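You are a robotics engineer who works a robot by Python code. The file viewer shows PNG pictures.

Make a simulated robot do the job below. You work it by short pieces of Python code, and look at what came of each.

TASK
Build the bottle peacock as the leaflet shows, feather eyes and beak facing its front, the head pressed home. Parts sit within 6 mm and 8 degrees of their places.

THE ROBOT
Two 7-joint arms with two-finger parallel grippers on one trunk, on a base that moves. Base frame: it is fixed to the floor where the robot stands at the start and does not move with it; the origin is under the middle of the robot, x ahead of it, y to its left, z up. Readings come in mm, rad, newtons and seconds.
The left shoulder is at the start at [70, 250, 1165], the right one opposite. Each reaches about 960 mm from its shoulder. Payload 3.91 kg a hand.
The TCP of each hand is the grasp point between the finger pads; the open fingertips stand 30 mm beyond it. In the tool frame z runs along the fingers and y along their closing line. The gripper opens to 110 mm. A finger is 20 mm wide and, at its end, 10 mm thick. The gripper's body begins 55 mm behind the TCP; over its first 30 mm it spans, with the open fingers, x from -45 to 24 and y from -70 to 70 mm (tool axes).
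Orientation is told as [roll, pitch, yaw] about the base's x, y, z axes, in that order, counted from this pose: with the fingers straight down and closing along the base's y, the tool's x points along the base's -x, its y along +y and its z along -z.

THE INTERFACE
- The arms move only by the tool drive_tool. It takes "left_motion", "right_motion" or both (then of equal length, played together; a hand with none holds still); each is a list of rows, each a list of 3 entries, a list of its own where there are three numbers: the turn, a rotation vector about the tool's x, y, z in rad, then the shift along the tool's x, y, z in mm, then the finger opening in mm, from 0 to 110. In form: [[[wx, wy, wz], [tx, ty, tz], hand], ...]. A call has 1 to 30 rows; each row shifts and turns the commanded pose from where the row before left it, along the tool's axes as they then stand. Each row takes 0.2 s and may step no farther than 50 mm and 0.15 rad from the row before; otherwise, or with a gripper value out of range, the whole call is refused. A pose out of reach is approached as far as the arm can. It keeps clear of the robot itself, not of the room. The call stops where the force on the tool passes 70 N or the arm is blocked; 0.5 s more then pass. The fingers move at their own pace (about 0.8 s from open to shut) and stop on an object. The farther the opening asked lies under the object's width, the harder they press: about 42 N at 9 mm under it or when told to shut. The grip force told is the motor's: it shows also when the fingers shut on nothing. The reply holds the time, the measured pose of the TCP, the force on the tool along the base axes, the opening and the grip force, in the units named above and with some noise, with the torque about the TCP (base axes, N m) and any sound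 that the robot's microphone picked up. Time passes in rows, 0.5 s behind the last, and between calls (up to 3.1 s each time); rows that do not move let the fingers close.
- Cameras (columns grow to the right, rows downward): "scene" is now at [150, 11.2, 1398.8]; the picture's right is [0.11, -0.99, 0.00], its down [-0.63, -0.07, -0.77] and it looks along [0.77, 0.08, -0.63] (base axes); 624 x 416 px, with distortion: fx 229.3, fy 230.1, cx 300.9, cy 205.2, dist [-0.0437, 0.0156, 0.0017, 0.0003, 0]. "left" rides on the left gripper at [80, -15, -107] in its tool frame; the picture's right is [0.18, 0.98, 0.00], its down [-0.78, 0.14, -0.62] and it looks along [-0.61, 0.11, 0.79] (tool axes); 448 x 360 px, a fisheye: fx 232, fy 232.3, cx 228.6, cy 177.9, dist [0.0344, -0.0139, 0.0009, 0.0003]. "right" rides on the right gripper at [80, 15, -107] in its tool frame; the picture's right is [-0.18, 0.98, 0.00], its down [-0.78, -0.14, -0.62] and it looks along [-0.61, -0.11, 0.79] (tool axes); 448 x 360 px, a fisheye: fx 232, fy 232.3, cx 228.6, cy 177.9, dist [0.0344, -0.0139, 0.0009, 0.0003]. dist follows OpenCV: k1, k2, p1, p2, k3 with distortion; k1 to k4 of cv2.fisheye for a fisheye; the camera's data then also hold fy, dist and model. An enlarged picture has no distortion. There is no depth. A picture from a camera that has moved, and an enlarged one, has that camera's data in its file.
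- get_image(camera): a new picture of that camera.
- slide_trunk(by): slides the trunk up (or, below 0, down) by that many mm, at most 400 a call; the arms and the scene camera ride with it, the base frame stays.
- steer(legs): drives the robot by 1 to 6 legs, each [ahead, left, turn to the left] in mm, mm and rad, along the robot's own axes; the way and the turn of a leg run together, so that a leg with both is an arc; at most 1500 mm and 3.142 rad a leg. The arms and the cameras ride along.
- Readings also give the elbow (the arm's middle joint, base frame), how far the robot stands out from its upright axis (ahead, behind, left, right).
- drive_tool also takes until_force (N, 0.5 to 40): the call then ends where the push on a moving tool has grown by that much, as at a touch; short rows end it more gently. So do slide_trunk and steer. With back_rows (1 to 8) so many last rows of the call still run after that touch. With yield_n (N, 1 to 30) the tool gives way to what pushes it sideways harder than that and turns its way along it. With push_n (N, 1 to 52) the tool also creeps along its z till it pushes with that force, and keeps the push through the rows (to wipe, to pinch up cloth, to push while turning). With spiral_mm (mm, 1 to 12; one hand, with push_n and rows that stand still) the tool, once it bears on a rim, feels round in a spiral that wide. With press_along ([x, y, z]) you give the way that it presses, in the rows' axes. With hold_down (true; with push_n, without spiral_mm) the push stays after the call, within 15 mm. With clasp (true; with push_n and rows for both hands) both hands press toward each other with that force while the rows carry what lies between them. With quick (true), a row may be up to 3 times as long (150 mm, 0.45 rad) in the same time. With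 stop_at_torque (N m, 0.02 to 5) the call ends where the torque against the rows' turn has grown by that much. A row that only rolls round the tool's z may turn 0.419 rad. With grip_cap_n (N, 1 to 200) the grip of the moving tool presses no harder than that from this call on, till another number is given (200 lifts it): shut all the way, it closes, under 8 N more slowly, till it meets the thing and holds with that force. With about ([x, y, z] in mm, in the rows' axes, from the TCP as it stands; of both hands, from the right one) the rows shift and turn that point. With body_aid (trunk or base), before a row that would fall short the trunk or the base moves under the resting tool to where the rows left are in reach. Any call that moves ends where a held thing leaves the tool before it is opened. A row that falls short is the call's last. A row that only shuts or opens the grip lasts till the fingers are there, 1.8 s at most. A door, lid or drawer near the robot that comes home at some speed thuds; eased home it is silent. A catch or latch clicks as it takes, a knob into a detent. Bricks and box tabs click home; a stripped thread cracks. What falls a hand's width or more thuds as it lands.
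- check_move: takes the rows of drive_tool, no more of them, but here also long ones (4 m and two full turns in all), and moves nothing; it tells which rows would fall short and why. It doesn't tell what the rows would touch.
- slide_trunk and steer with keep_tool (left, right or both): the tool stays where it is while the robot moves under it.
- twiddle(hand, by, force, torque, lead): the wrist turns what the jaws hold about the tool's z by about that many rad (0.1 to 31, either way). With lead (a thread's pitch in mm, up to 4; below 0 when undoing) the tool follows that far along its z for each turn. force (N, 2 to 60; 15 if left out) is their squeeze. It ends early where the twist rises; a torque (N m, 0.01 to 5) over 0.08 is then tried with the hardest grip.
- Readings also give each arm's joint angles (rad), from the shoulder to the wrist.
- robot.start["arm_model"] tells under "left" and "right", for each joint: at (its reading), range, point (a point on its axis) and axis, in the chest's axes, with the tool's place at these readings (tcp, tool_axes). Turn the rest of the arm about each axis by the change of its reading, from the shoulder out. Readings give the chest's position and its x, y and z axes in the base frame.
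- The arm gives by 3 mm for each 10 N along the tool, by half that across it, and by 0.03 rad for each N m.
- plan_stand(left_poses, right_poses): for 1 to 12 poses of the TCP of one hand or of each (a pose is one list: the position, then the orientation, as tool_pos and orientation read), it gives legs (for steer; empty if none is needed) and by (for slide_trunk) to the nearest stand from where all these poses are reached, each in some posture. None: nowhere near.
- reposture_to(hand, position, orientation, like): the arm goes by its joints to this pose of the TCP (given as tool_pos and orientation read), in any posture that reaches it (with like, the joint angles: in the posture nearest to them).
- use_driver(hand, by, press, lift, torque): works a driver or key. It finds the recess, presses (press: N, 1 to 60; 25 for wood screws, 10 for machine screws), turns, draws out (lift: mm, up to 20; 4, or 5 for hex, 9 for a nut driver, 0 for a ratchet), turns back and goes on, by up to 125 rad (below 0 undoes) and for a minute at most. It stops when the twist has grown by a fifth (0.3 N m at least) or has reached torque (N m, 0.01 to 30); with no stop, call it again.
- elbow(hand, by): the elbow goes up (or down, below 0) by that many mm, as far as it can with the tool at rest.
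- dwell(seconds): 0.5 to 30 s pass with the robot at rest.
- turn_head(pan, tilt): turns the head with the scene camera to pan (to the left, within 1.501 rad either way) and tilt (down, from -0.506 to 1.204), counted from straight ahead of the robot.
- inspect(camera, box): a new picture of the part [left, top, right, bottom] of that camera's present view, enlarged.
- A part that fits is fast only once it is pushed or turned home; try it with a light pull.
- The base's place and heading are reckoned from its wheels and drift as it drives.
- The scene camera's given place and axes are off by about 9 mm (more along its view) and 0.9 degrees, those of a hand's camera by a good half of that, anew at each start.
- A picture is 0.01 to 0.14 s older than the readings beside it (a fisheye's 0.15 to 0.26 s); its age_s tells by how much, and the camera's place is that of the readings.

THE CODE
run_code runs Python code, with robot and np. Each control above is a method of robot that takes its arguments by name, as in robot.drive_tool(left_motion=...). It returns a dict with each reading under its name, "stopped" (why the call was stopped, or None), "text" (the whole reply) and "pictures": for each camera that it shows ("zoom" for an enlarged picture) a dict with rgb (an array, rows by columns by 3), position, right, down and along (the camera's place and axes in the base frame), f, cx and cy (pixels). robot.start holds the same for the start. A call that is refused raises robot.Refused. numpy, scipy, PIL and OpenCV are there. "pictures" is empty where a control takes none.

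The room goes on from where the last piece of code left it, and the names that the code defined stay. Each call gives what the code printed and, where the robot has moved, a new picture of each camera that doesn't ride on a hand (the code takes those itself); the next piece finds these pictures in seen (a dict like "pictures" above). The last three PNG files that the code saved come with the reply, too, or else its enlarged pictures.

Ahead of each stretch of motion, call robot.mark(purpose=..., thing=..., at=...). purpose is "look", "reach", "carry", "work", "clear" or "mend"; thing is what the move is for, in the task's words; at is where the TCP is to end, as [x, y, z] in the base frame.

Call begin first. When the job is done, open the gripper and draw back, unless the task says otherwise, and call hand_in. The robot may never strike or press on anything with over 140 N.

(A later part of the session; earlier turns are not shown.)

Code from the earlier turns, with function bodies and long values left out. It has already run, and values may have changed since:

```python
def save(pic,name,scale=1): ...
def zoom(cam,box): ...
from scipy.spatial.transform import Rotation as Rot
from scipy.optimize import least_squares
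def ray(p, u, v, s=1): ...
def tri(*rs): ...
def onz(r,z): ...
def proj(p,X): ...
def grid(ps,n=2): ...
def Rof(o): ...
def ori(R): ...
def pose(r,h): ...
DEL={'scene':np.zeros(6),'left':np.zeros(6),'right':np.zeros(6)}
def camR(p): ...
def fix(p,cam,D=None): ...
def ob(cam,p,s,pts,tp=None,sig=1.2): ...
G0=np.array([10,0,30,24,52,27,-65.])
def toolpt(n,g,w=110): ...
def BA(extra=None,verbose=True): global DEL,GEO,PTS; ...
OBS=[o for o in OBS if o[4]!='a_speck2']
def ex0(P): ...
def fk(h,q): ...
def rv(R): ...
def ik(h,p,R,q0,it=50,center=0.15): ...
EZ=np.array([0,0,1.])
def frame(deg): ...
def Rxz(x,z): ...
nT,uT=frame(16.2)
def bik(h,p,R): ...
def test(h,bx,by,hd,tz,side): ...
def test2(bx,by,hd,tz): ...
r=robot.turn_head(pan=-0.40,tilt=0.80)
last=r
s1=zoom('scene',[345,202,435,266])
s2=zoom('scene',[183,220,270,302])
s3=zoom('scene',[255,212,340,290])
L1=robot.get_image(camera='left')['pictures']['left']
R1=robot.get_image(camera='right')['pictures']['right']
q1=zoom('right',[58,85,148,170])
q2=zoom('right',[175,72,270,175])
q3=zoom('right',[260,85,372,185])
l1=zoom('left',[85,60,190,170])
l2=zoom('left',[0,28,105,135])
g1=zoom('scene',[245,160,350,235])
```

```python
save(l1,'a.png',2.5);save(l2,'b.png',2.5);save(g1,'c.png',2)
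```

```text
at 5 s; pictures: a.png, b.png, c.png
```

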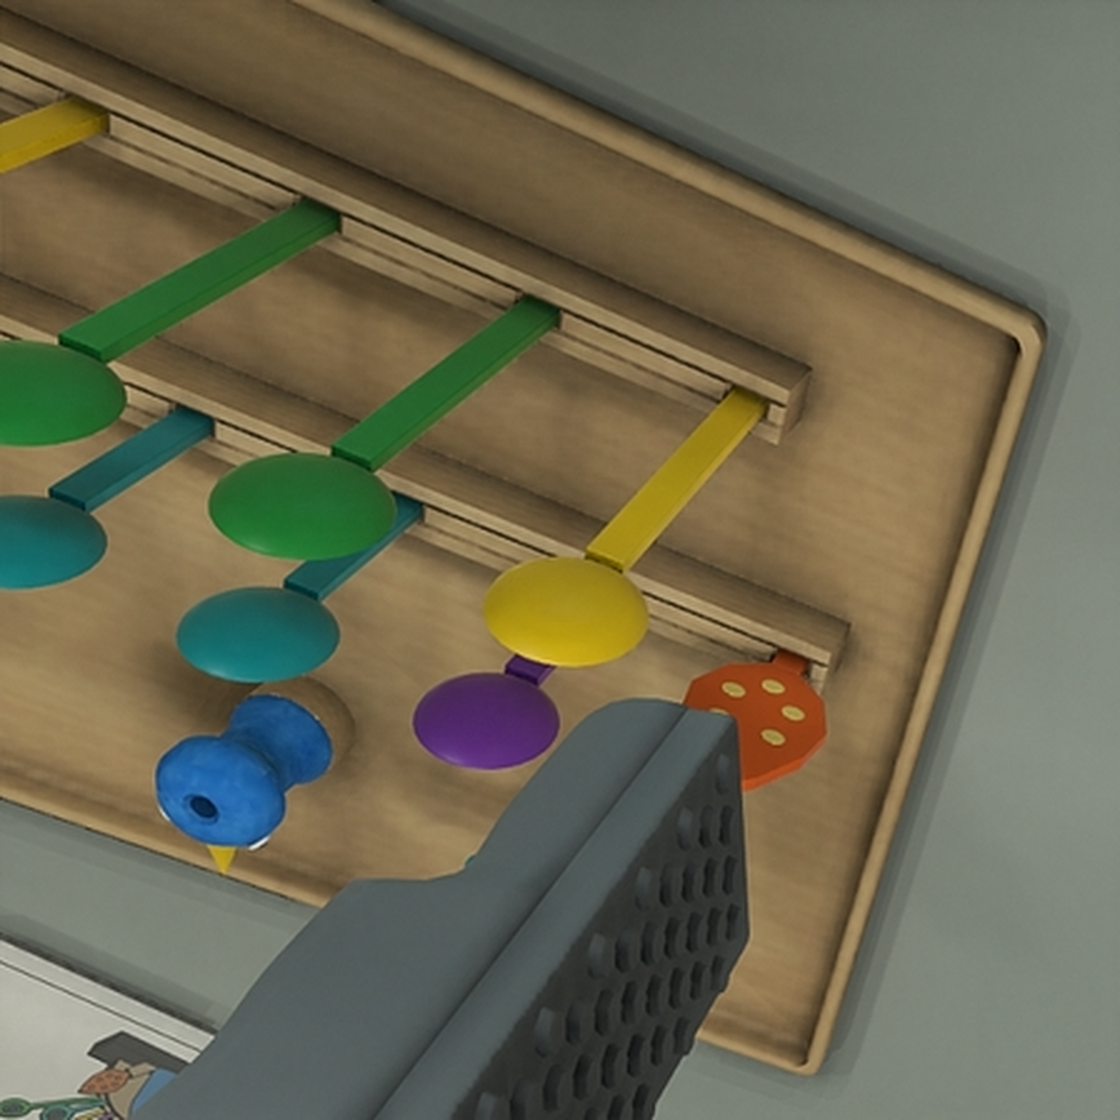

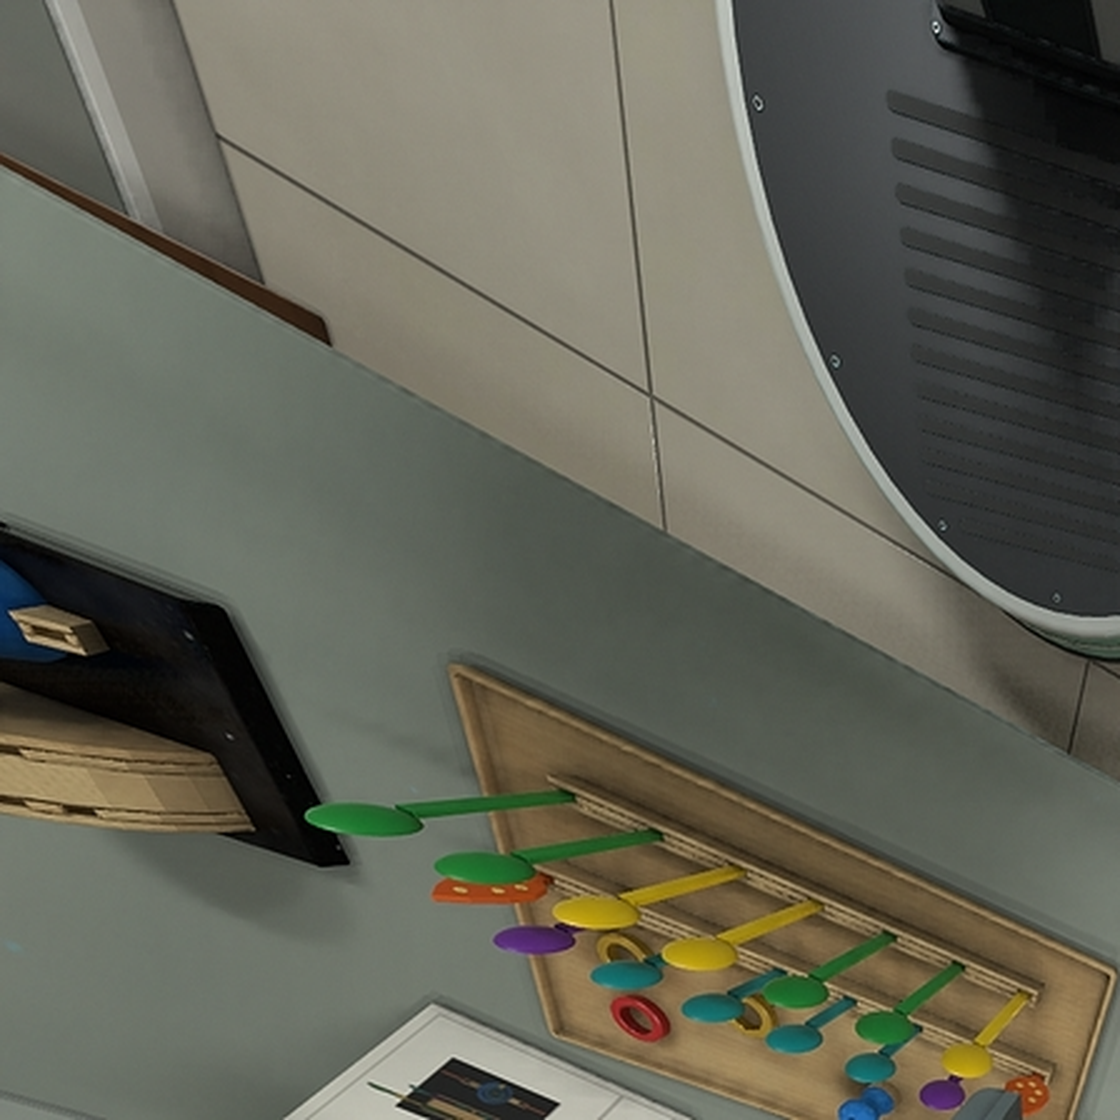

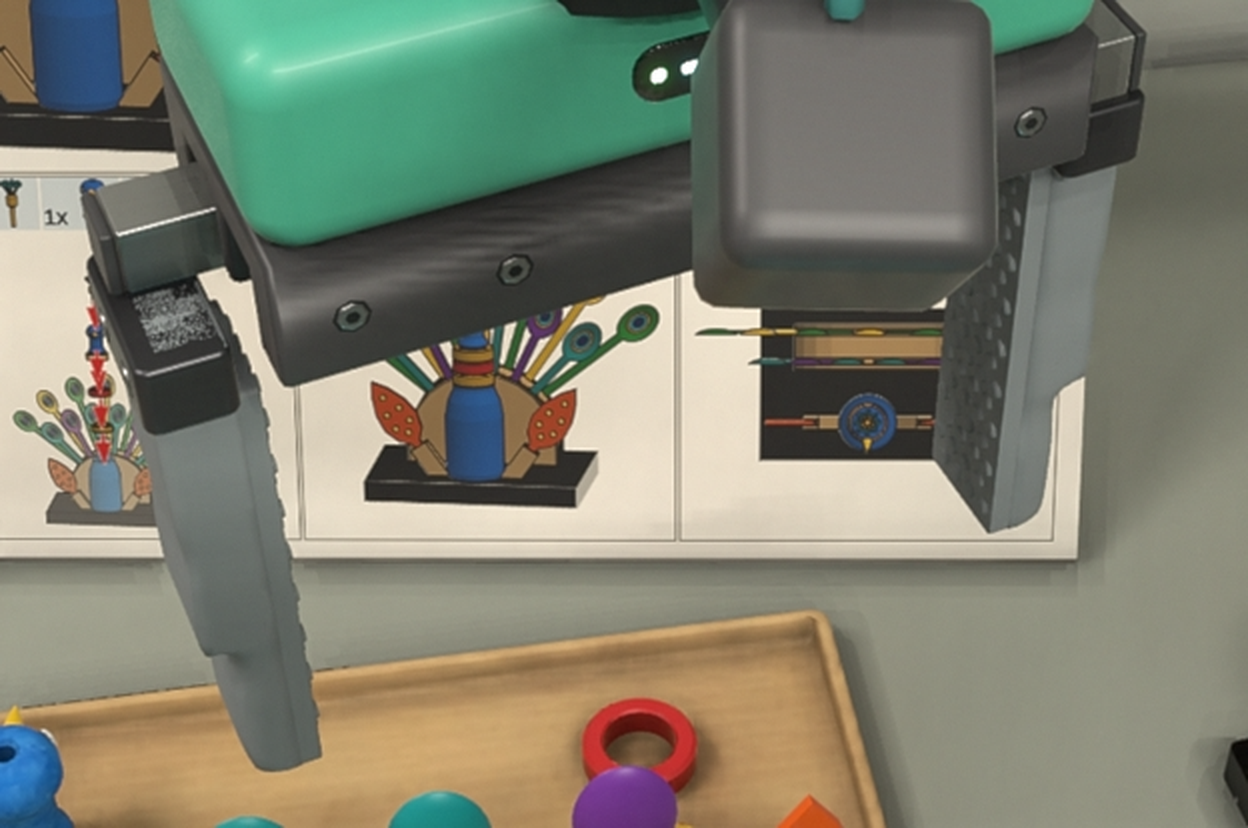

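```python
PR1=pose(last,'right')
ob('scene',s2,2,{'L1':(326,419),'L2':(523,390),'L3':(718,363),'L4':(909,336),'L5':(1098,310),'S4':(1015,233),'S5':(1181,209),'hole':(780,82),'beak':(791,40),'cf':(559,149),'cb':(563,104),'r1L':(397,626)})
ob('scene',s3,2,{'L4':(165,441),'L5':(366,415),'L6':(563,384),'L7':(755,358),'S4':(275,332),'S5':(453,307),'S6':(628,282),'r1R':(790,579),'wRd1':(803,258),'wRd2':(823,289),'wRd3':(825,319),'red':(639,157),'wRtip':(803,216)})
ob('right',q2,2.5,{'L7':(386,581),'L6':(672,599),'L5':(955,616),'S6':(525,768),'S5':(768,784),'S4':(1009,799),'r1R':(381,319),'wRd1':(277,755),'wRd2':(254,715),'wRd3':(258,681),'red':(455,973),'wRtip':(268,808)})
ob('right',q3,2.5,{'L4':(232,564),'L2':(672,597),'L1':(885,606),'hole':(241,927),'beak':(214,978),'cf':(458,908),'cb':(462,949),'r1L':(770,397)})
ob('left',l1,2.5,{'L1':(606,556),'L2':(352,454),'L3':(81,342),'hole':(202,806),'beak':(224,876)})
ob('left',l2,2.5,{'dFL':(188,635),'dML':(229,737),'red':(639,1018)})
ob('scene',s1,2,{'dFL':(344,694),'dML':(285,521),'dFR':(980,592),'dBL':(215,359),'neck':(796,243),'sLbi':(502,502),'sLfi':(526,543),'sLfo':(468,576),'sLbo':(443,537),'sLbase':(505,613),'sRfo':(892,482),'fanFL':(320,459)})
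ob('right',q1,2.5,{'dFL':(882,393),'dML':(913,586),'dFR':(195,356),'dBL':(956,764),'neck':(238,686),'sLbi':(674,539),'sLfi':(657,485),'sLfo':(731,476),'sLbo':(747,523),'sLbase':(708,444),'sRfo':(260,479),'fanFL':(871,642)})
ob('scene',g1,2,{'T++':(321,756),'T+-':(990,532),'T--':(933,459),'S+1':(352,316),'S+2':(514,269),'S-1':(1030,122)},PR1,2)
def lev(P,ks,s=0.5):
    z=np.array([P[k][2] for k in ks]);return list((z-z.mean())/s)
def ex1(P): return ex0(P)+lev(P,['L1','L2','L3','L4','L5','L6','L7','a_Y1neck','a_G2neck','a_G7neck'],.7)+lev(P,['dFL','dML','dFR','dBL','sLbase','fanFL','a_dotFL'],.7)+lev(P,['r1L','r1R'])
s=BA(ex1)
for k,v in PTS.items():
    if k[:2]!='a_': print(k,v)
```

```text
scene [ 0.52 -0.2   0.8 ] [ -6.84 -10.02  12.77]
left [-0.31 -0.23 -0.32] [-1.15 -5.   14.47]
right [-0.66 -0.17  0.07] [-4.22 -0.76 -3.11]
geo [  9.79   0.93  34.61  23.39  46.08  25.33 -59.25] rms 0.4850853284615315
[]
L1 [587.43 259.68 900.16]
L2 [602.43 210.17 900.41]
L3 [616.61 160.05 900.27]
L4 [631.81 109.99 900.42]
L5 [646.16  59.64 900.42]
L6 [661.23   9.67 900.49]
L7 [675.87 -40.18 900.44]
S4 [697.32 101.53 858.13]
S5 [711.14  51.42 859.75]
S6 [723.68   1.28 863.  ]
beak [790.22 209.4  824.99]
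cb [748.21 274.39 831.84]
cf [750.86 285.27 801.46]
dBL [ 836.98 -202.48  794.79]
dFL [ 731.55 -229.67  794.71]
dFR [ 782.77 -396.09  794.76]
dML [ 783.76 -218.3   794.72]
fanFL [ 805.4  -228.77  794.77]
hole [760.46 200.27 838.66]
neck [ 779.89 -309.86  925.59]
r1L [571.73 261.95 809.52]
r1R [663.16 -53.13 809.55]
red [828.67  13.91 788.61]
sLbase [ 761.31 -272.61  794.73]
sLbi [ 772.06 -265.82  827.74]
sLbo [ 768.37 -253.47  815.44]
sLfi [ 757.57 -269.09  830.47]
sLfo [ 758.39 -258.97  813.07]
sRfo [ 798.59 -370.08  816.99]
wRd1 [739.51 -48.61 861.74]
wRd2 [742.26 -55.16 843.59]
wRd3 [742.77 -56.28 827.57]
wRtip [743.27 -47.69 877.02]
at 5 s; pictures: none, as the robot has not moved
```

```python
def BA(extra=None,verbose=True):
    global DEL,GEO,PTS
    names=sorted({o[4] for o in OBS if o[5] is None})
    names=[n for n in names if sum(o[4]==n for o in OBS)>1]
    O=[o for o in OBS if o[5] is not None or o[4] in names]
    init={n:tri(*[ray(fix(o[1],o[0]),o[2],o[3]) for o in O if o[4]==n])[0] for n in names}
    cams=['scene','left','right']
    x0=np.concatenate([DEL[c] for c in cams]+[G0]+[init[n] for n in names])
    Ms=[];os_=[];dls=[];ws=[]
    for cam,p,u,v,n,tp,sig in O:
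        o,d=ray(p,u,v); dl=np.linalg.solve(np.stack([p['right'],p['down'],p['along']],1),d)
        Ms.append(camR(p));os_.append(o);dls.append(dl/dl[2]);ws.append(p['f']/sig)
    Ms,os_,dls,ws=map(np.array,(Ms,os_,dls,ws)); ci=np.array([cams.index(o[0]) for o in O])
    def un(x): return {c:x[6*i:6*i+6] for i,c in enumerate(cams)},x[18:25],{n:x[25+3*i:28+3*i] for i,n in enumerate(names)}
    def res(x):
        D,g,P=un(x); DD=x[:18].reshape(3,6); RD=Rot.from_rotvec(DD[:,:3]).as_matrix()
        X=np.array([P[o[4]] if o[5] is None else o[5][0]+o[5][1]@toolpt(o[4],g) for o in O])
        c=np.einsum('nji,nj->ni',RD[ci],np.einsum('nji,nj->ni',Ms,X-os_)-DD[ci,3:])
        r=((c[:,:2]/c[:,2:]-dls[:,:2])*ws[:,None]).ravel()
        r=np.sign(r)*np.sqrt(8*(np.sqrt(1+r**2/4)-1))
        r=list(r)+list(D['scene']/[.01,.01,.01,7,7,14])+list(D['left']/[.006,.006,.006,4,4,9])+list(D['right']/[.006,.006,.006,4,4,9])
        r+=list((g-G0)/[1,.7,.4,2,10,10,10])
        if extra: r+=list(extra(P))
        return np.array(r)
    s=least_squares(res,x0,x_scale='jac')
    DEL,GEO,PTS=un(s.x)
    r=s.fun[:2*len(O)].reshape(-1,2)
    if verbose:
        C=np.sqrt(np.diag(np.linalg.inv(s.jac.T@s.jac)))
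        for i,c in enumerate(cams): print(c,np.degrees(DEL[c][:3]),DEL[c][3:],'+-',np.degrees(C[6*i:6*i+3]),C[6*i+3:6*i+6])
        print('geo',GEO,'rms',np.sqrt((r**2).mean()))
        print([(o[0],o[4],e.round(1).tolist()) for o,e in zip(O,r) if np.abs(e).max()>2])
    return s
s=BA(ex1)
for k in ('L1','L4','L7','S4','S6','dFL','neck','wRtip','wRd1','r1L','r1R','hole'): print(k,PTS[k])
def axis(n,u,deg): a=np.radians(deg); return np.cos(a)*EZ+np.sin(a)*u
def chest(r): return np.array(r['chest position']),np.array(r['chest axes']).T
def ikw(p,R,h='right'):
    o,C=chest(last); q,e,m,el=bik(h,C.T@(np.array(p)-o),C.T@R); return q.round(2),round(e,1),round(m,2),o+C@el
for nm,p,t,sd in (('wR',[743,-52,865],-22,1),('wL',[640,308,865],25,1),('wL',[640,308,865],15,-1),('wL',[640,308,865],20,-1)):
    print(nm,t,sd,ikw(p,Rxz(sd*uT,-axis(nT,uT,t))))
```

```text
scene [ 0.52 -0.2   0.79] [ -6.81 -13.26  10.13] +- [0.09 0.06 0.03] [0.45 0.74 0.38]
left [-0.3  -0.24 -0.32] [-1.14 -2.39 11.2 ] +- [0.1  0.07 0.06] [0.17 0.36 0.48]
right [-0.69 -0.17  0.06] [-4.23  1.79 -6.41] +- [0.1  0.05 0.04] [0.17 0.39 0.5 ]
geo [  9.78   0.9   30.35  23.38  46.07  25.32 -63.44] rms 0.5169106798428046
[('scene', 'S+2', [-0.0, 2.1])]
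L1 [587.56 259.61 904.47]
L4 [632.02 109.97 904.79]
L7 [676.05 -40.13 904.79]
S4 [697.09 101.31 863.22]
S6 [723.38   1.23 868.15]
dFL [ 731.58 -229.43  799.47]
neck [ 779.72 -309.43  930.42]
wRtip [742.86 -47.65 882.25]
wRd1 [739.16 -48.57 866.95]
r1L [571.62 261.42 814.53]
r1R [663.1  -53.09 814.57]
hole [760.51 200.21 843.07]
wR -22 1 (array([ 0.76,  0.94, -1.01,  1.86, -1.83,  1.24, -0.56]), np.float64(0.0), np.float64(0.66), array([ 654.79, -474.6 , 1050.53]))
wL 25 1 (array([ 1.27, -0.4 , -1.61,  0.43, -1.94,  1.75, -0.44]), np.float64(21.5), np.float64(0.0), array([ 547.25,   27.37, 1117.96]))
wL 15 -1 (array([ 1.3 , -0.26, -1.64,  0.72, -1.83,  1.63,  2.83]), np.float64(0.0), np.float64(0.14), array([ 594.56,   -6.51, 1122.34]))
wL 20 -1 (array([ 1.3 , -0.33, -1.67,  0.59, -1.83,  1.68,  2.78]), np.float64(0.0), np.float64(0.07), array([ 572.24,   12.22, 1124.41]))
at 5 s; pictures: none, as the robot has not moved
```

```python
H='right'
def cur(): return pose(last,H)
def plan(wps,v=40,w=0.135,w0=None,smooth=True,start=None):
    # wps: list of (pos,R,opening[,speed]) -> rows
    p0,R0_=start or cur(); P=[p0];Q=[Rot.from_matrix(R0_).as_quat()];W=[GW if w0 is None else w0];T=[0]
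    for wp in wps:
        p,R,g=wp[:3]; vv=wp[3] if len(wp)>3 else v
        q=Rot.from_matrix(R).as_quat()
        if q@Q[-1]<0:q=-q
        ang=2*np.arccos(min(1,q@Q[-1]))
        T.append(T[-1]+max(np.linalg.norm(p-P[-1])/vv,ang/w,0.05));P.append(np.array(p,float));Q.append(q);W.append(g)
    N=int(np.ceil(T[-1]-1e-6)); T=np.array(T)*N/T[-1]; P=np.array(P);Q=np.array(Q)
    def at(t):
        t=np.clip(t,0,N); i=min(np.searchsorted(T,t,side='right')-1,len(T)-2); f=(t-T[i])/(T[i+1]-T[i])
        om=np.arccos(min(1,Q[i]@Q[i+1]))
        q=Q[i]*(1-f)+Q[i+1]*f if om<1e-4 else (Q[i]*np.sin((1-f)*om)+Q[i+1]*np.sin(f*om))/np.sin(om)
        return np.r_[P[i]*(1-f)+P[i+1]*f,q,W[i]*(1-f)+W[i+1]*f]
    if smooth and N>2: S=[np.mean([at(k-0.5+d) for d in np.linspace(-.5,.5,5)],0) for k in range(1,N+2)]
    else: S=[at(k) for k in range(1,N+1)]
    rows=[];pp,RR=p0,R0_
    for x in S:
        R=Rot.from_quat(x[3:7]/np.linalg.norm(x[3:7])).as_matrix()
        rows.append([rv(RR.T@R).tolist(),(RR.T@(x[:3]-pp)).tolist(),float(np.clip(x[7],0,110))]);pp,RR=x[:3],R
    return rows
GW=110.
def show(r):
    print('t',r['time'],'stop',r['stopped'],'p',r[H+'_tool_pos'],'F',r[H+'_ft_force'],'T',r[H+'_torque'],'w',r[H+'_width'],'g',r[H+'_grip_force'],'q',np.round(r[H+'_joint angles'],2))
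    ex=[l for l in r['text'].split('\n') if not l.startswith(('time','left_','right_','trunk travel','robot x','stands out','chest','head pan'))]
    if ex: print('  >>',ex)
def run(rows,**k):
    global last,GW
    for i in range(0,len(rows),30):
        last=robot.drive_tool(**{H+'_motion':rows[i:i+30]},**k); GW=rows[i:i+30][-1][2]
        if last['stopped']: break
    show(last); return last
def go(wps,v=40,w=0.135,check=False,smooth=True,**k):
    rows=plan(wps,v,w,smooth=smooth)
    if check:
        print(len(rows),robot.check_move(**{H+'_motion':rows[:30]})['text']);return
    r=run(rows,**k); p,R=cur()
    print('  rows',len(rows),'err',p-wps[-1][0],np.degrees(rv(R@wps[-1][1].T)))
    return r
def mid(Ra,Rb,f): return Ra@Rot.from_rotvec(f*rv(Ra.T@Rb)).as_matrix()
def hz(X,half,cam='right'):
    # enlarged picture round a point, half = half-size in source px
    p=fix(robot.get_image(camera=cam)['pictures'][cam],cam); u,v=proj(p,X)[0]
    Wd,Ht=(624,416) if cam=='scene' else (448,360); hx=half*(1.5 if cam=='scene' else 1)
    u=np.clip(u,hx,Wd-hx);v=np.clip(v,half,Ht-half)
    return zoom(cam,[int(round(u-hx)),int(round(v-half)),int(round(u+hx)),int(round(v+half))])
aw=axis(nT,uT,-22); Rw=Rxz(uT,-aw)
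pw=np.array([741,-50,842])+aw*30
pre=pw+aw*85
robot.mark(purpose='reach',thing='wing',at=pw.tolist())
p0,R0_=cur()
wp=[(np.array([715,-70,1060.]),mid(R0_,Rw,.75),45),(pre,Rw,26)]
go(wp,check=True)
go(wp)
Rp=robot.get_image(camera='right')['pictures']['right']
w1=hz([741,-48,850],45); w2=hz([800,-290,850],45)
save(Rp,'a.png',2);save(w1,'b.png',2.5);save(w2,'c.png',2.5)
```

```text
15 every row is in reach
t 8.9 stop None p [751.8, -92.1, 949.3] F [-0.6, 0.1, -0.1] T [0.05, 0.0, 0.03] w 25.7 g 0.0 q [ 1.16  1.15 -1.35  1.97 -1.58  1.16 -0.56]
  >> ["right joints allow a turn about the tool's z of: [3.491, -2.443]"]
  rows 15 err [-1.22 -0.73  0.67] [0.22 0.06 0.23]
at 9 s; pictures: scene, a.png, b.png, c.png
```

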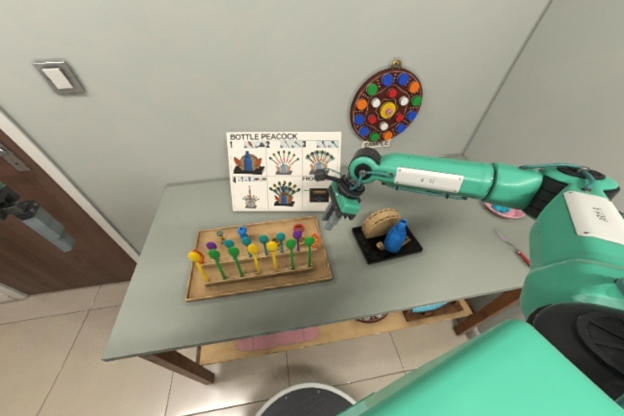

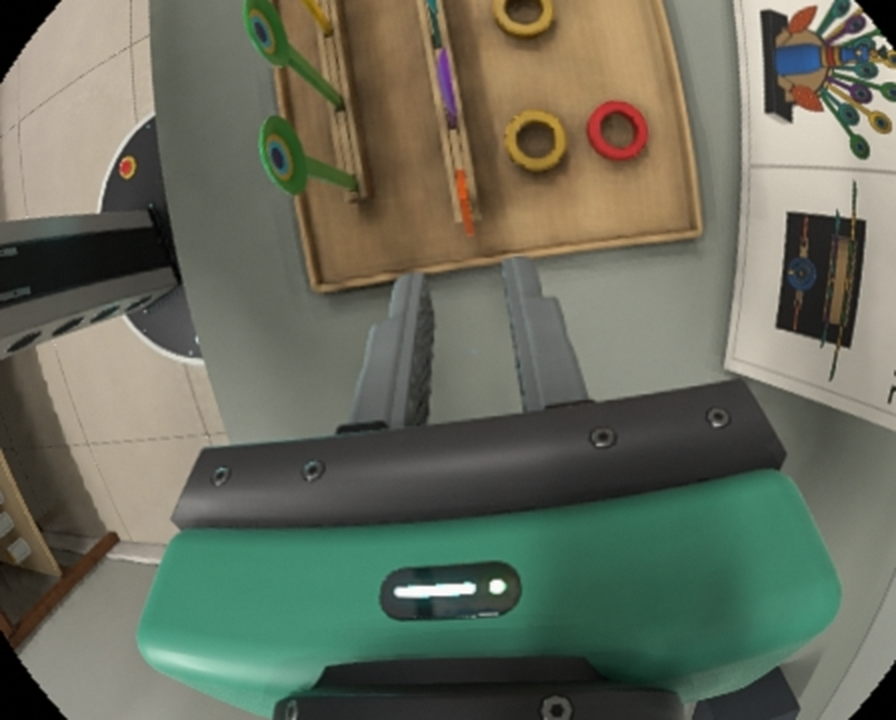

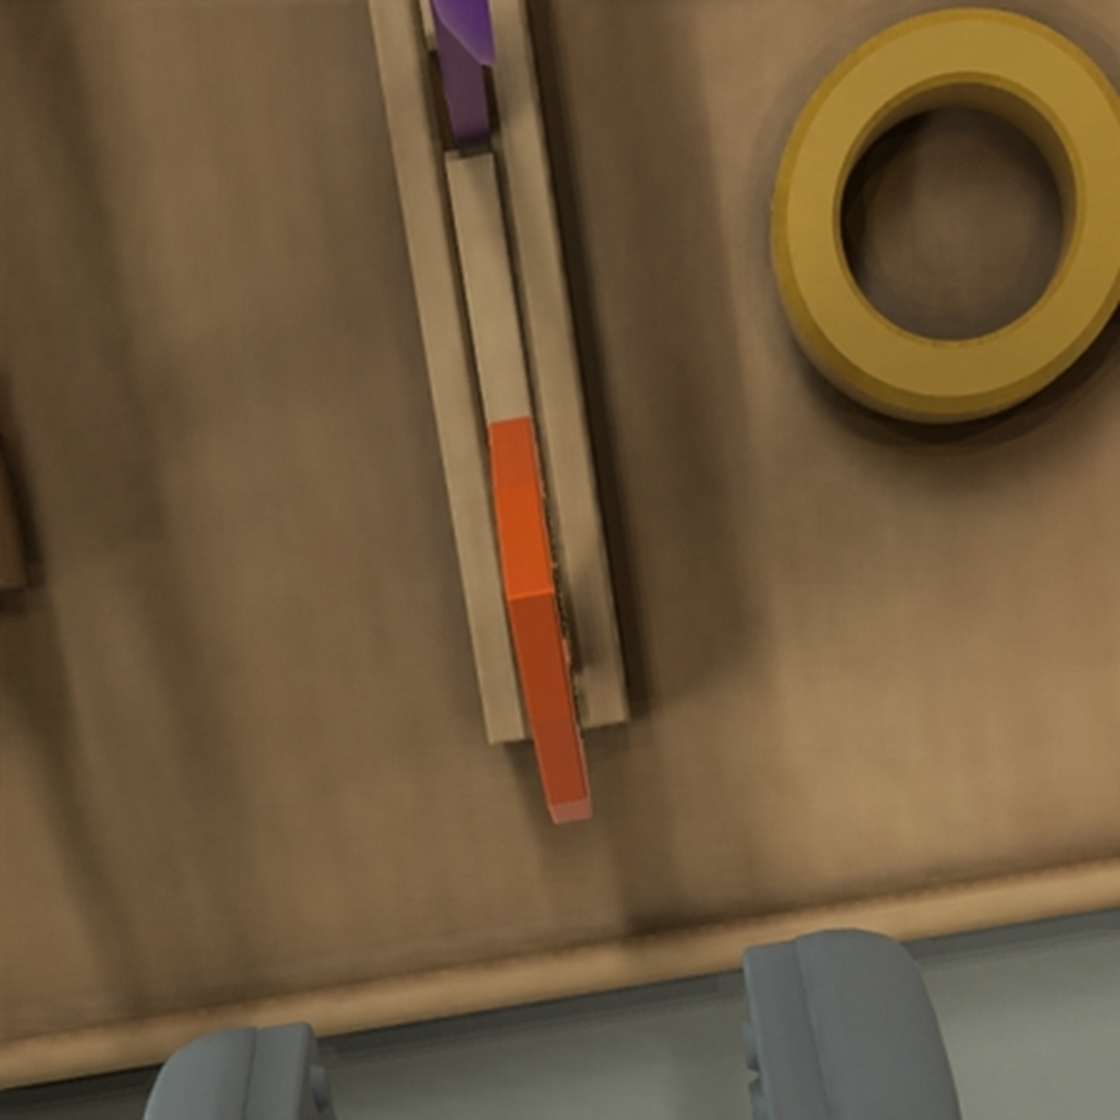

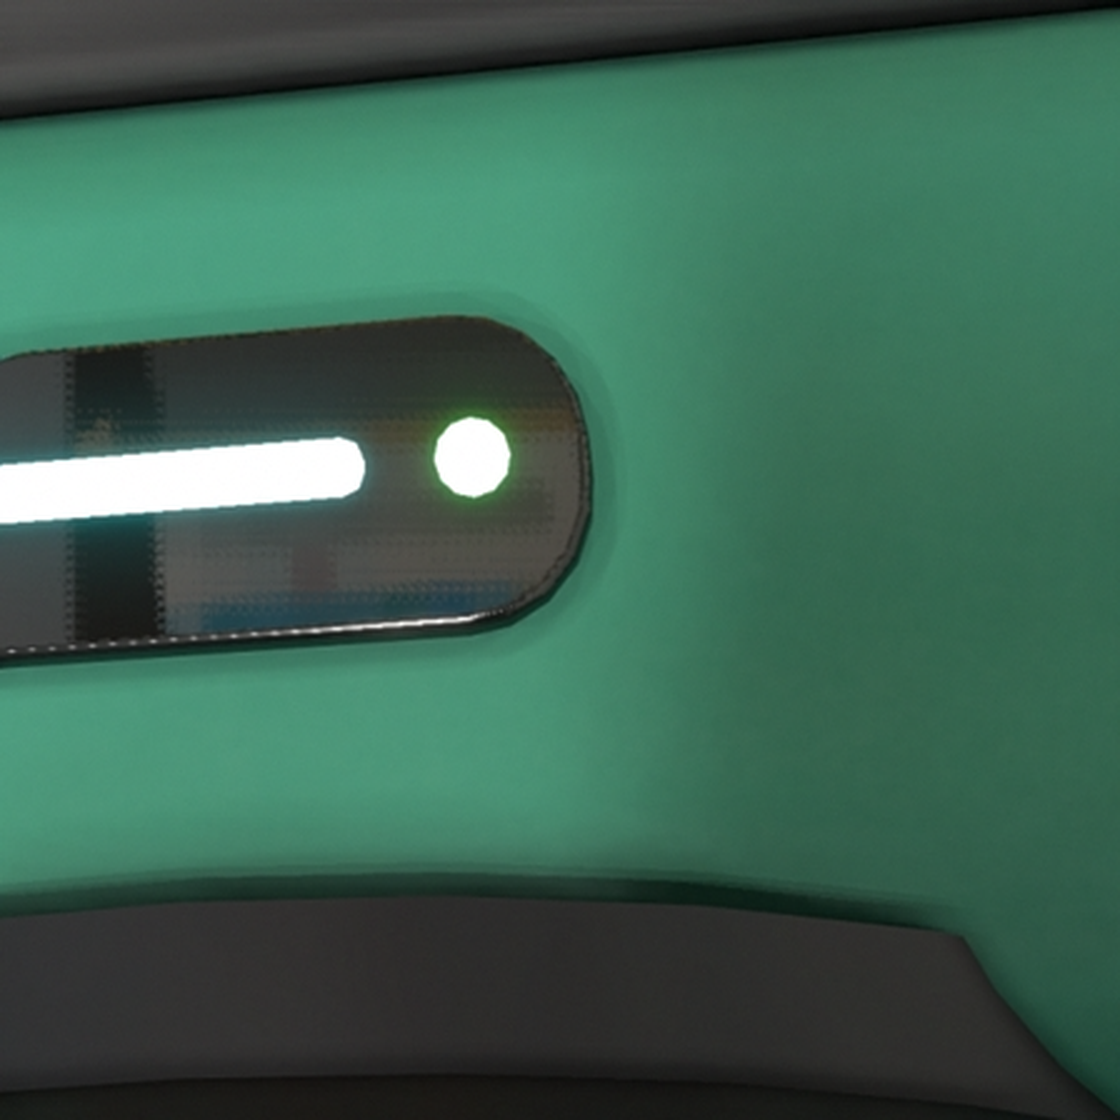

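```python
PR2=cur()
w3=zoom('right',[115,0,205,110]); w4=zoom('right',[240,0,360,130]); g2=zoom('scene',[300,175,375,255])
save(w3,'a.png',2.5);save(w4,'b.png',2.5);save(g2,'c.png',2.5)
lf=zoom('right',[365,95,448,200])
```

```text
at 9 s; pictures: a.png, b.png, c.png
```

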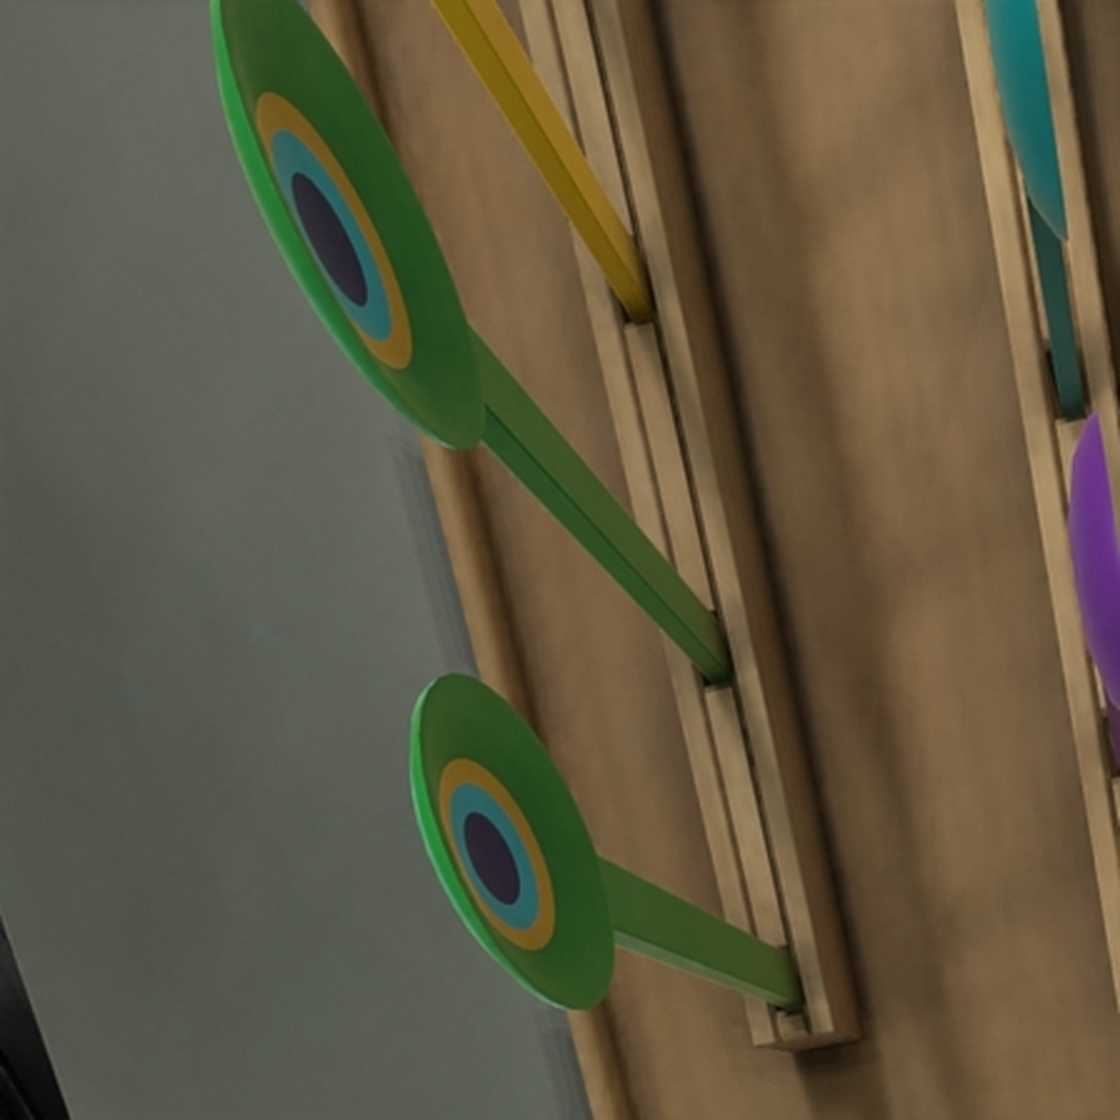

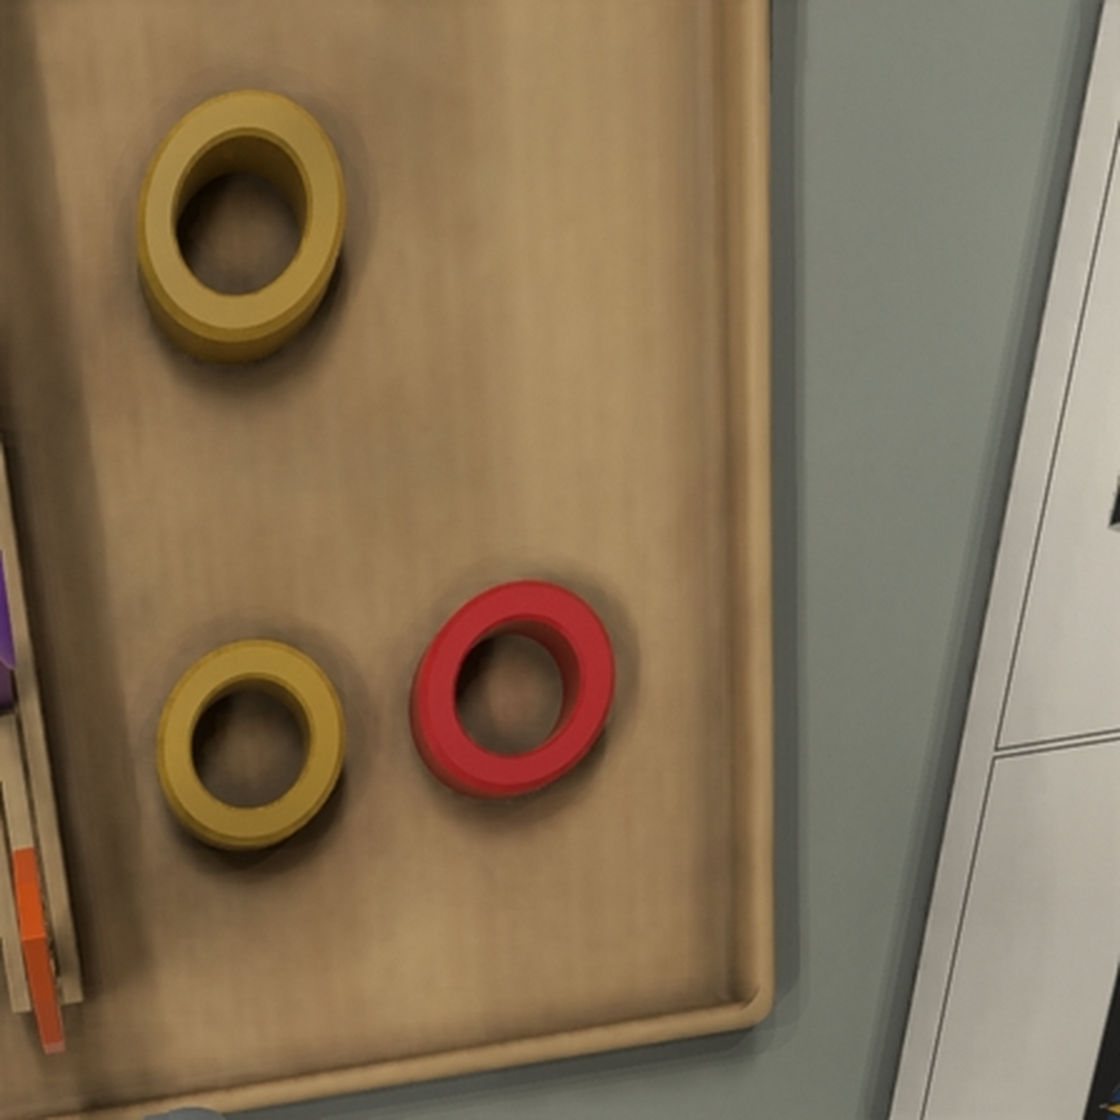

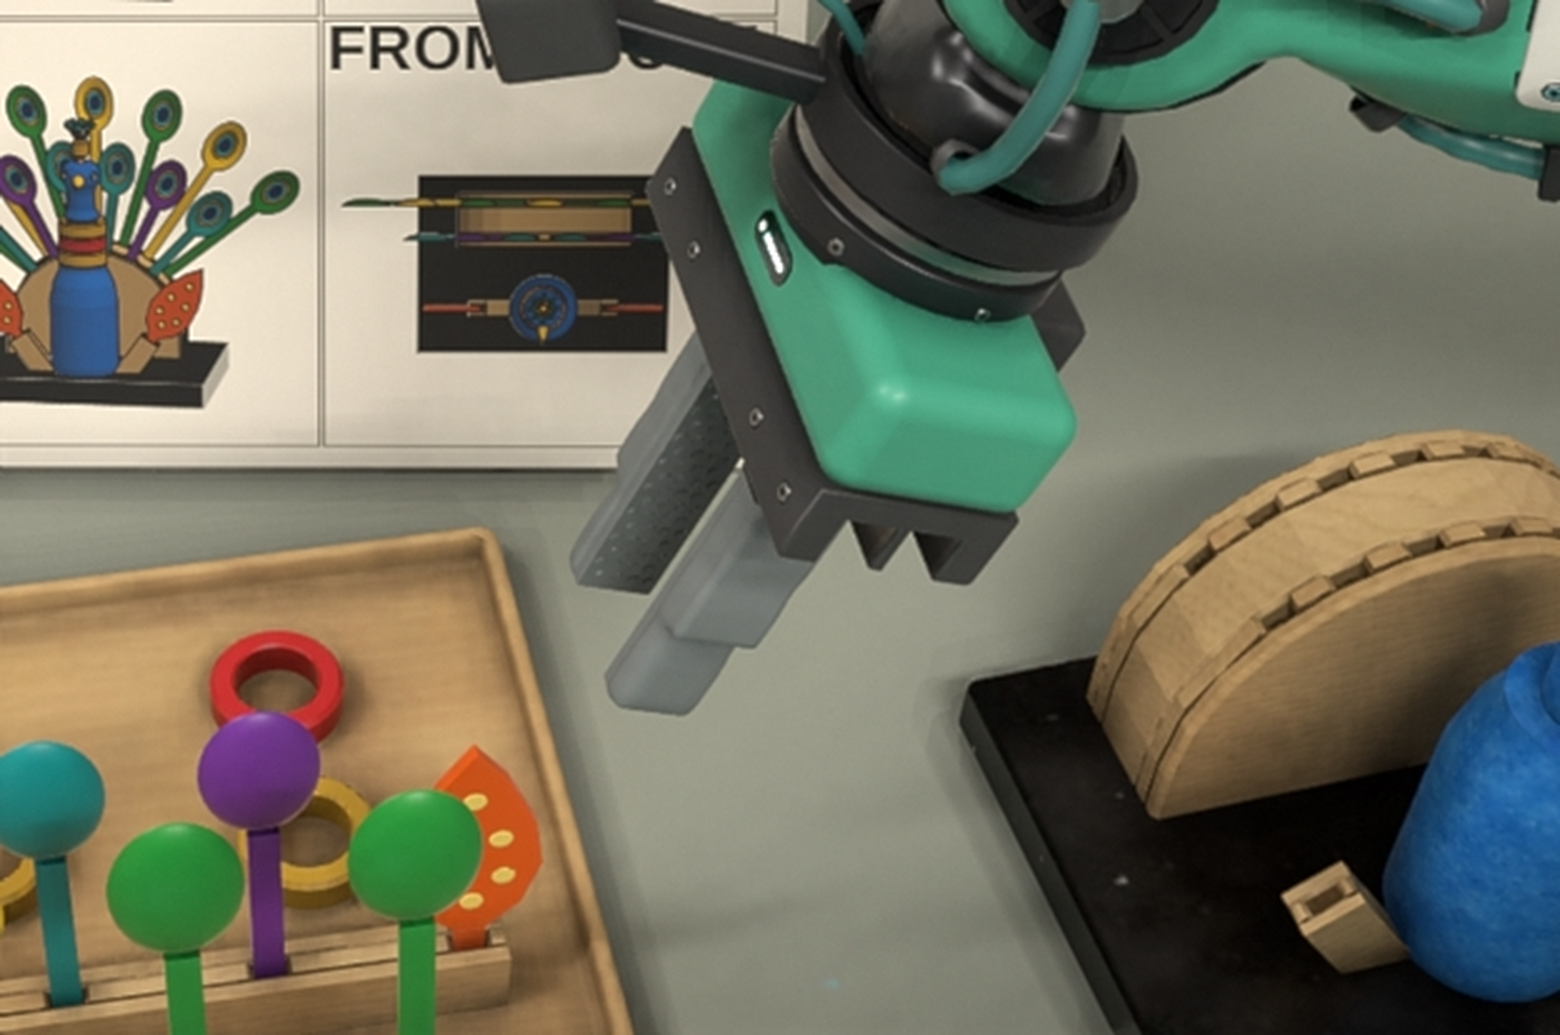

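```python
ob('scene',g2,2.5,{'S+1':(670,186),'S+2':(693,248),'S-2':(755,416),'S-1':(783,491),'T++@25.7':(577,584),'T-+@25.7':(649,594)},PR2,1)
ob('scene',g2,2.5,{'lf6':(326,445),'red':(277,680),'r2R':(511,950),'wRtip':(476,747),'dML':(1121,880),'sLfo':(1305,933),'sLbo':(1281,896),'sLbi':(1342,860),'sLfi':(1365,896)})
ob('scene',g1,2,{'lf6':(681,540)})
ob('right',w4,2.5,{'lf6':(995,758),'red':(516,683)})
ob('right',w3,2.5,{'r1R':(755,1045)})
ob('right',w1,2.5,{'wRtip':(508,600),'r2R':(489,743)},None,2)
ob('right',w1,2.5,{'T+-@25.7':(312,1023),'T++@25.7':(744,950)},PR2,3)
ob('right',q2,2.5,{'r2R':(266,598)})
def ex2(P): return ex1(P)+lev(P,['r1R','r2R'])
s=BA(ex2)
for k in ('L1','L4','L7','S4','S6','dFL','dFR','neck','wRtip','wRd1','r1L','r1R','r2R','red','lf6','hole','sLbi','sLfi','sLfo','sLbo','sRfo'): print(k,PTS[k])
W1=fix(w1,'right')
zt=PTS['wRtip'][2]
a,b=onz(ray(W1,508,600,2.5),zt),onz(ray(W1,554,594,2.5),zt);print('wing tip',a,b,np.linalg.norm(a-b))
zr=PTS['r2R'][2]
a,b=onz(ray(W1,489,743,2.5),zr),onz(ray(W1,628,720,2.5),zr);print('rack',a,b,np.linalg.norm(a-b))
a,b=onz(ray(W1,445,157,2.5),zr),onz(ray(W1,495,151,2.5),zr);print('gap',a,b,np.linalg.norm(a-b))
a,b=onz(ray(W1,455,149,2.5),zr),onz(ray(W1,492,145,2.5),zr);print('stem',a,b,np.linalg.norm(a-b))
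d=PTS['r1L']-PTS['r1R'];print(np.degrees(np.arctan2(-d[0],d[1])))
```

```text
scene [ 0.28 -0.19  0.82] [ -6.94 -14.8   10.27] +- [0.04 0.04 0.03] [0.36 0.45 0.37]
left [-0.09 -0.22 -0.27] [-1.19 -1.93 11.27] +- [0.06 0.06 0.05] [0.16 0.28 0.46]
right [-0.47 -0.16  0.1 ] [-4.22  2.23 -6.32] +- [0.05 0.04 0.04] [0.15 0.28 0.48]
geo [  9.73   0.95  30.5   23.19  46.03  25.29 -63.51] rms 0.5845034943775008
[('scene', 'S+1', [-0.1, 2.1]), ('scene', 'S+2', [-0.1, 2.1])]
L1 [586.44 259.19 904.32]
L4 [630.89 109.79 904.5 ]
L7 [674.78 -40.34 904.53]
S4 [696.24 101.32 861.89]
S6 [722.51   1.08 866.76]
dFL [ 729.39 -229.48  799.68]
dFR [ 780.45 -395.44  799.63]
neck [ 777.93 -309.23  930.32]
wRtip [739.25 -48.46 885.14]
wRd1 [738.21 -48.79 865.65]
r1L [571.85 264.25 809.1 ]
r1R [664.01 -53.36 808.99]
r2R [733.45 -60.06 808.96]
red [824.9   13.61 795.68]
lf6 [924.22  11.95 788.02]
hole [758.75 199.57 842.77]
sLbi [ 770.18 -265.64  832.18]
sLfi [ 755.   -268.32  836.72]
sLfo [ 755.72 -258.23  819.04]
sLbo [ 766.2  -253.12  820.19]
sRfo [ 796.29 -369.46  821.76]
wing tip [739.24 -48.91 885.14] [742.64 -48.09 885.14] 3.4964167837875313
rack [733.55 -60.25 808.96] [747.83 -56.22 808.96] 14.840644782558403
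gap [722.64  -5.13 808.96] [727.54  -4.07 808.96] 5.014986139750371
stem [723.55  -4.31 808.96] [727.18  -3.57 808.96] 3.7039911809039694
16.180276429313402
at 9 s; pictures: none, as the robot has not moved
```

```python
S1f=fix(s1,'scene');Q1=fix(q1,'right')
zb=PTS['dFL'][2]
cs=[onz(ray(S1f,*uv,2),zb) for uv in ((352,761),(1057,598),(134,324))]
cq=[onz(ray(Q1,*uv,2.5),zb) for uv in ((887,324),(112,330),(1031,812))]
for c in (cs,cq):
    a=c[0]-c[1];b=c[2]-c[0];print(np.array(c),np.linalg.norm(a),np.linalg.norm(b),np.degrees(np.arctan2(-a[0],a[1])),np.degrees(np.arctan2(b[1],b[0])))
a,b=onz(ray(S1f,320,459,2),zb),onz(ray(S1f,585,407,2),zb);d=a-b;print(np.degrees(np.arctan2(-d[0],d[1])))
a,b=onz(ray(Q1,871,642,2.5),zb),onz(ray(Q1,530,643,2.5),zb);d=a-b;print(np.degrees(np.arctan2(-d[0],d[1])))
nP,uP=frame(21.0)
OP=np.r_[PTS['neck'][:2],0]
def toP(X): X=np.array(X)-OP; return np.array([X@nP,X@uP,X[...,2]]).T
def frP(n,u,z): return OP+n*nP+u*uP+z*EZ
print(toP(np.array(cs)),toP(np.array(cq)))
for k in ('sLbi','sLfi','sLfo','sLbo','sLbase','sRfo','fanFL'): print(k,toP(PTS[k]))
def onp(r,X,n): o,d=r; return o+d*((X-o)@n)/(d@n)
for nm,n,uv in (('fi',-7.4,(526,543)),('fo',-7.4,(468,576)),('base',-7.4,(505,613)),('bi',7.4,(502,502)),('bo',7.4,(443,537)),('Rfo',-7.4,(892,482))): print(nm,toP(onp(ray(S1f,*uv,2),frP(n,0,0),nP)))
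s4=zoom('scene',[368,232,422,256]);save(s4,'a.png',2.5);save(lf,'b.png',2.5)
```

```text
[[ 710.2  -229.82  799.68]
 [ 780.58 -414.61  799.68]
 [ 844.09 -180.19  799.68]] 197.7468585855432 142.79652065192255 20.851589748991476 20.337181457690065
[[ 710.95 -229.59  799.68]
 [ 780.91 -414.44  799.68]
 [ 843.5  -179.87  799.68]] 197.64462954856134 141.56455853737836 20.72814032136363 20.559615087694
19.81170620422958
20.505928661103994
[[-34.78  98.41 799.68]
 [-35.29 -99.33 799.68]
 [108.01  96.76 799.68]] [[-33.99  98.35 799.68]
 [-34.93 -99.29 799.68]
 [107.57  97.26 799.68]]
sLbi [  8.39  43.47 832.18]
sLfi [ -6.75  46.41 836.72]
sLfo [ -2.46  55.57 819.04]
sLbo [  9.16  56.59 820.19]
sLbase [ -4.33  41.25 799.58]
sRfo [ -4.44 -62.81 821.76]
fanFL [ 52.3   66.42 799.63]
fi [ -7.4   46.75 837.1 ]
fo [ -7.4   60.03 827.44]
base [ -7.4   43.93 804.83]
bi [  7.4   44.64 833.56]
bo [  7.4   58.3  823.02]
Rfo [ -7.4  -58.93 826.83]
at 9 s; pictures: a.png, b.png
```

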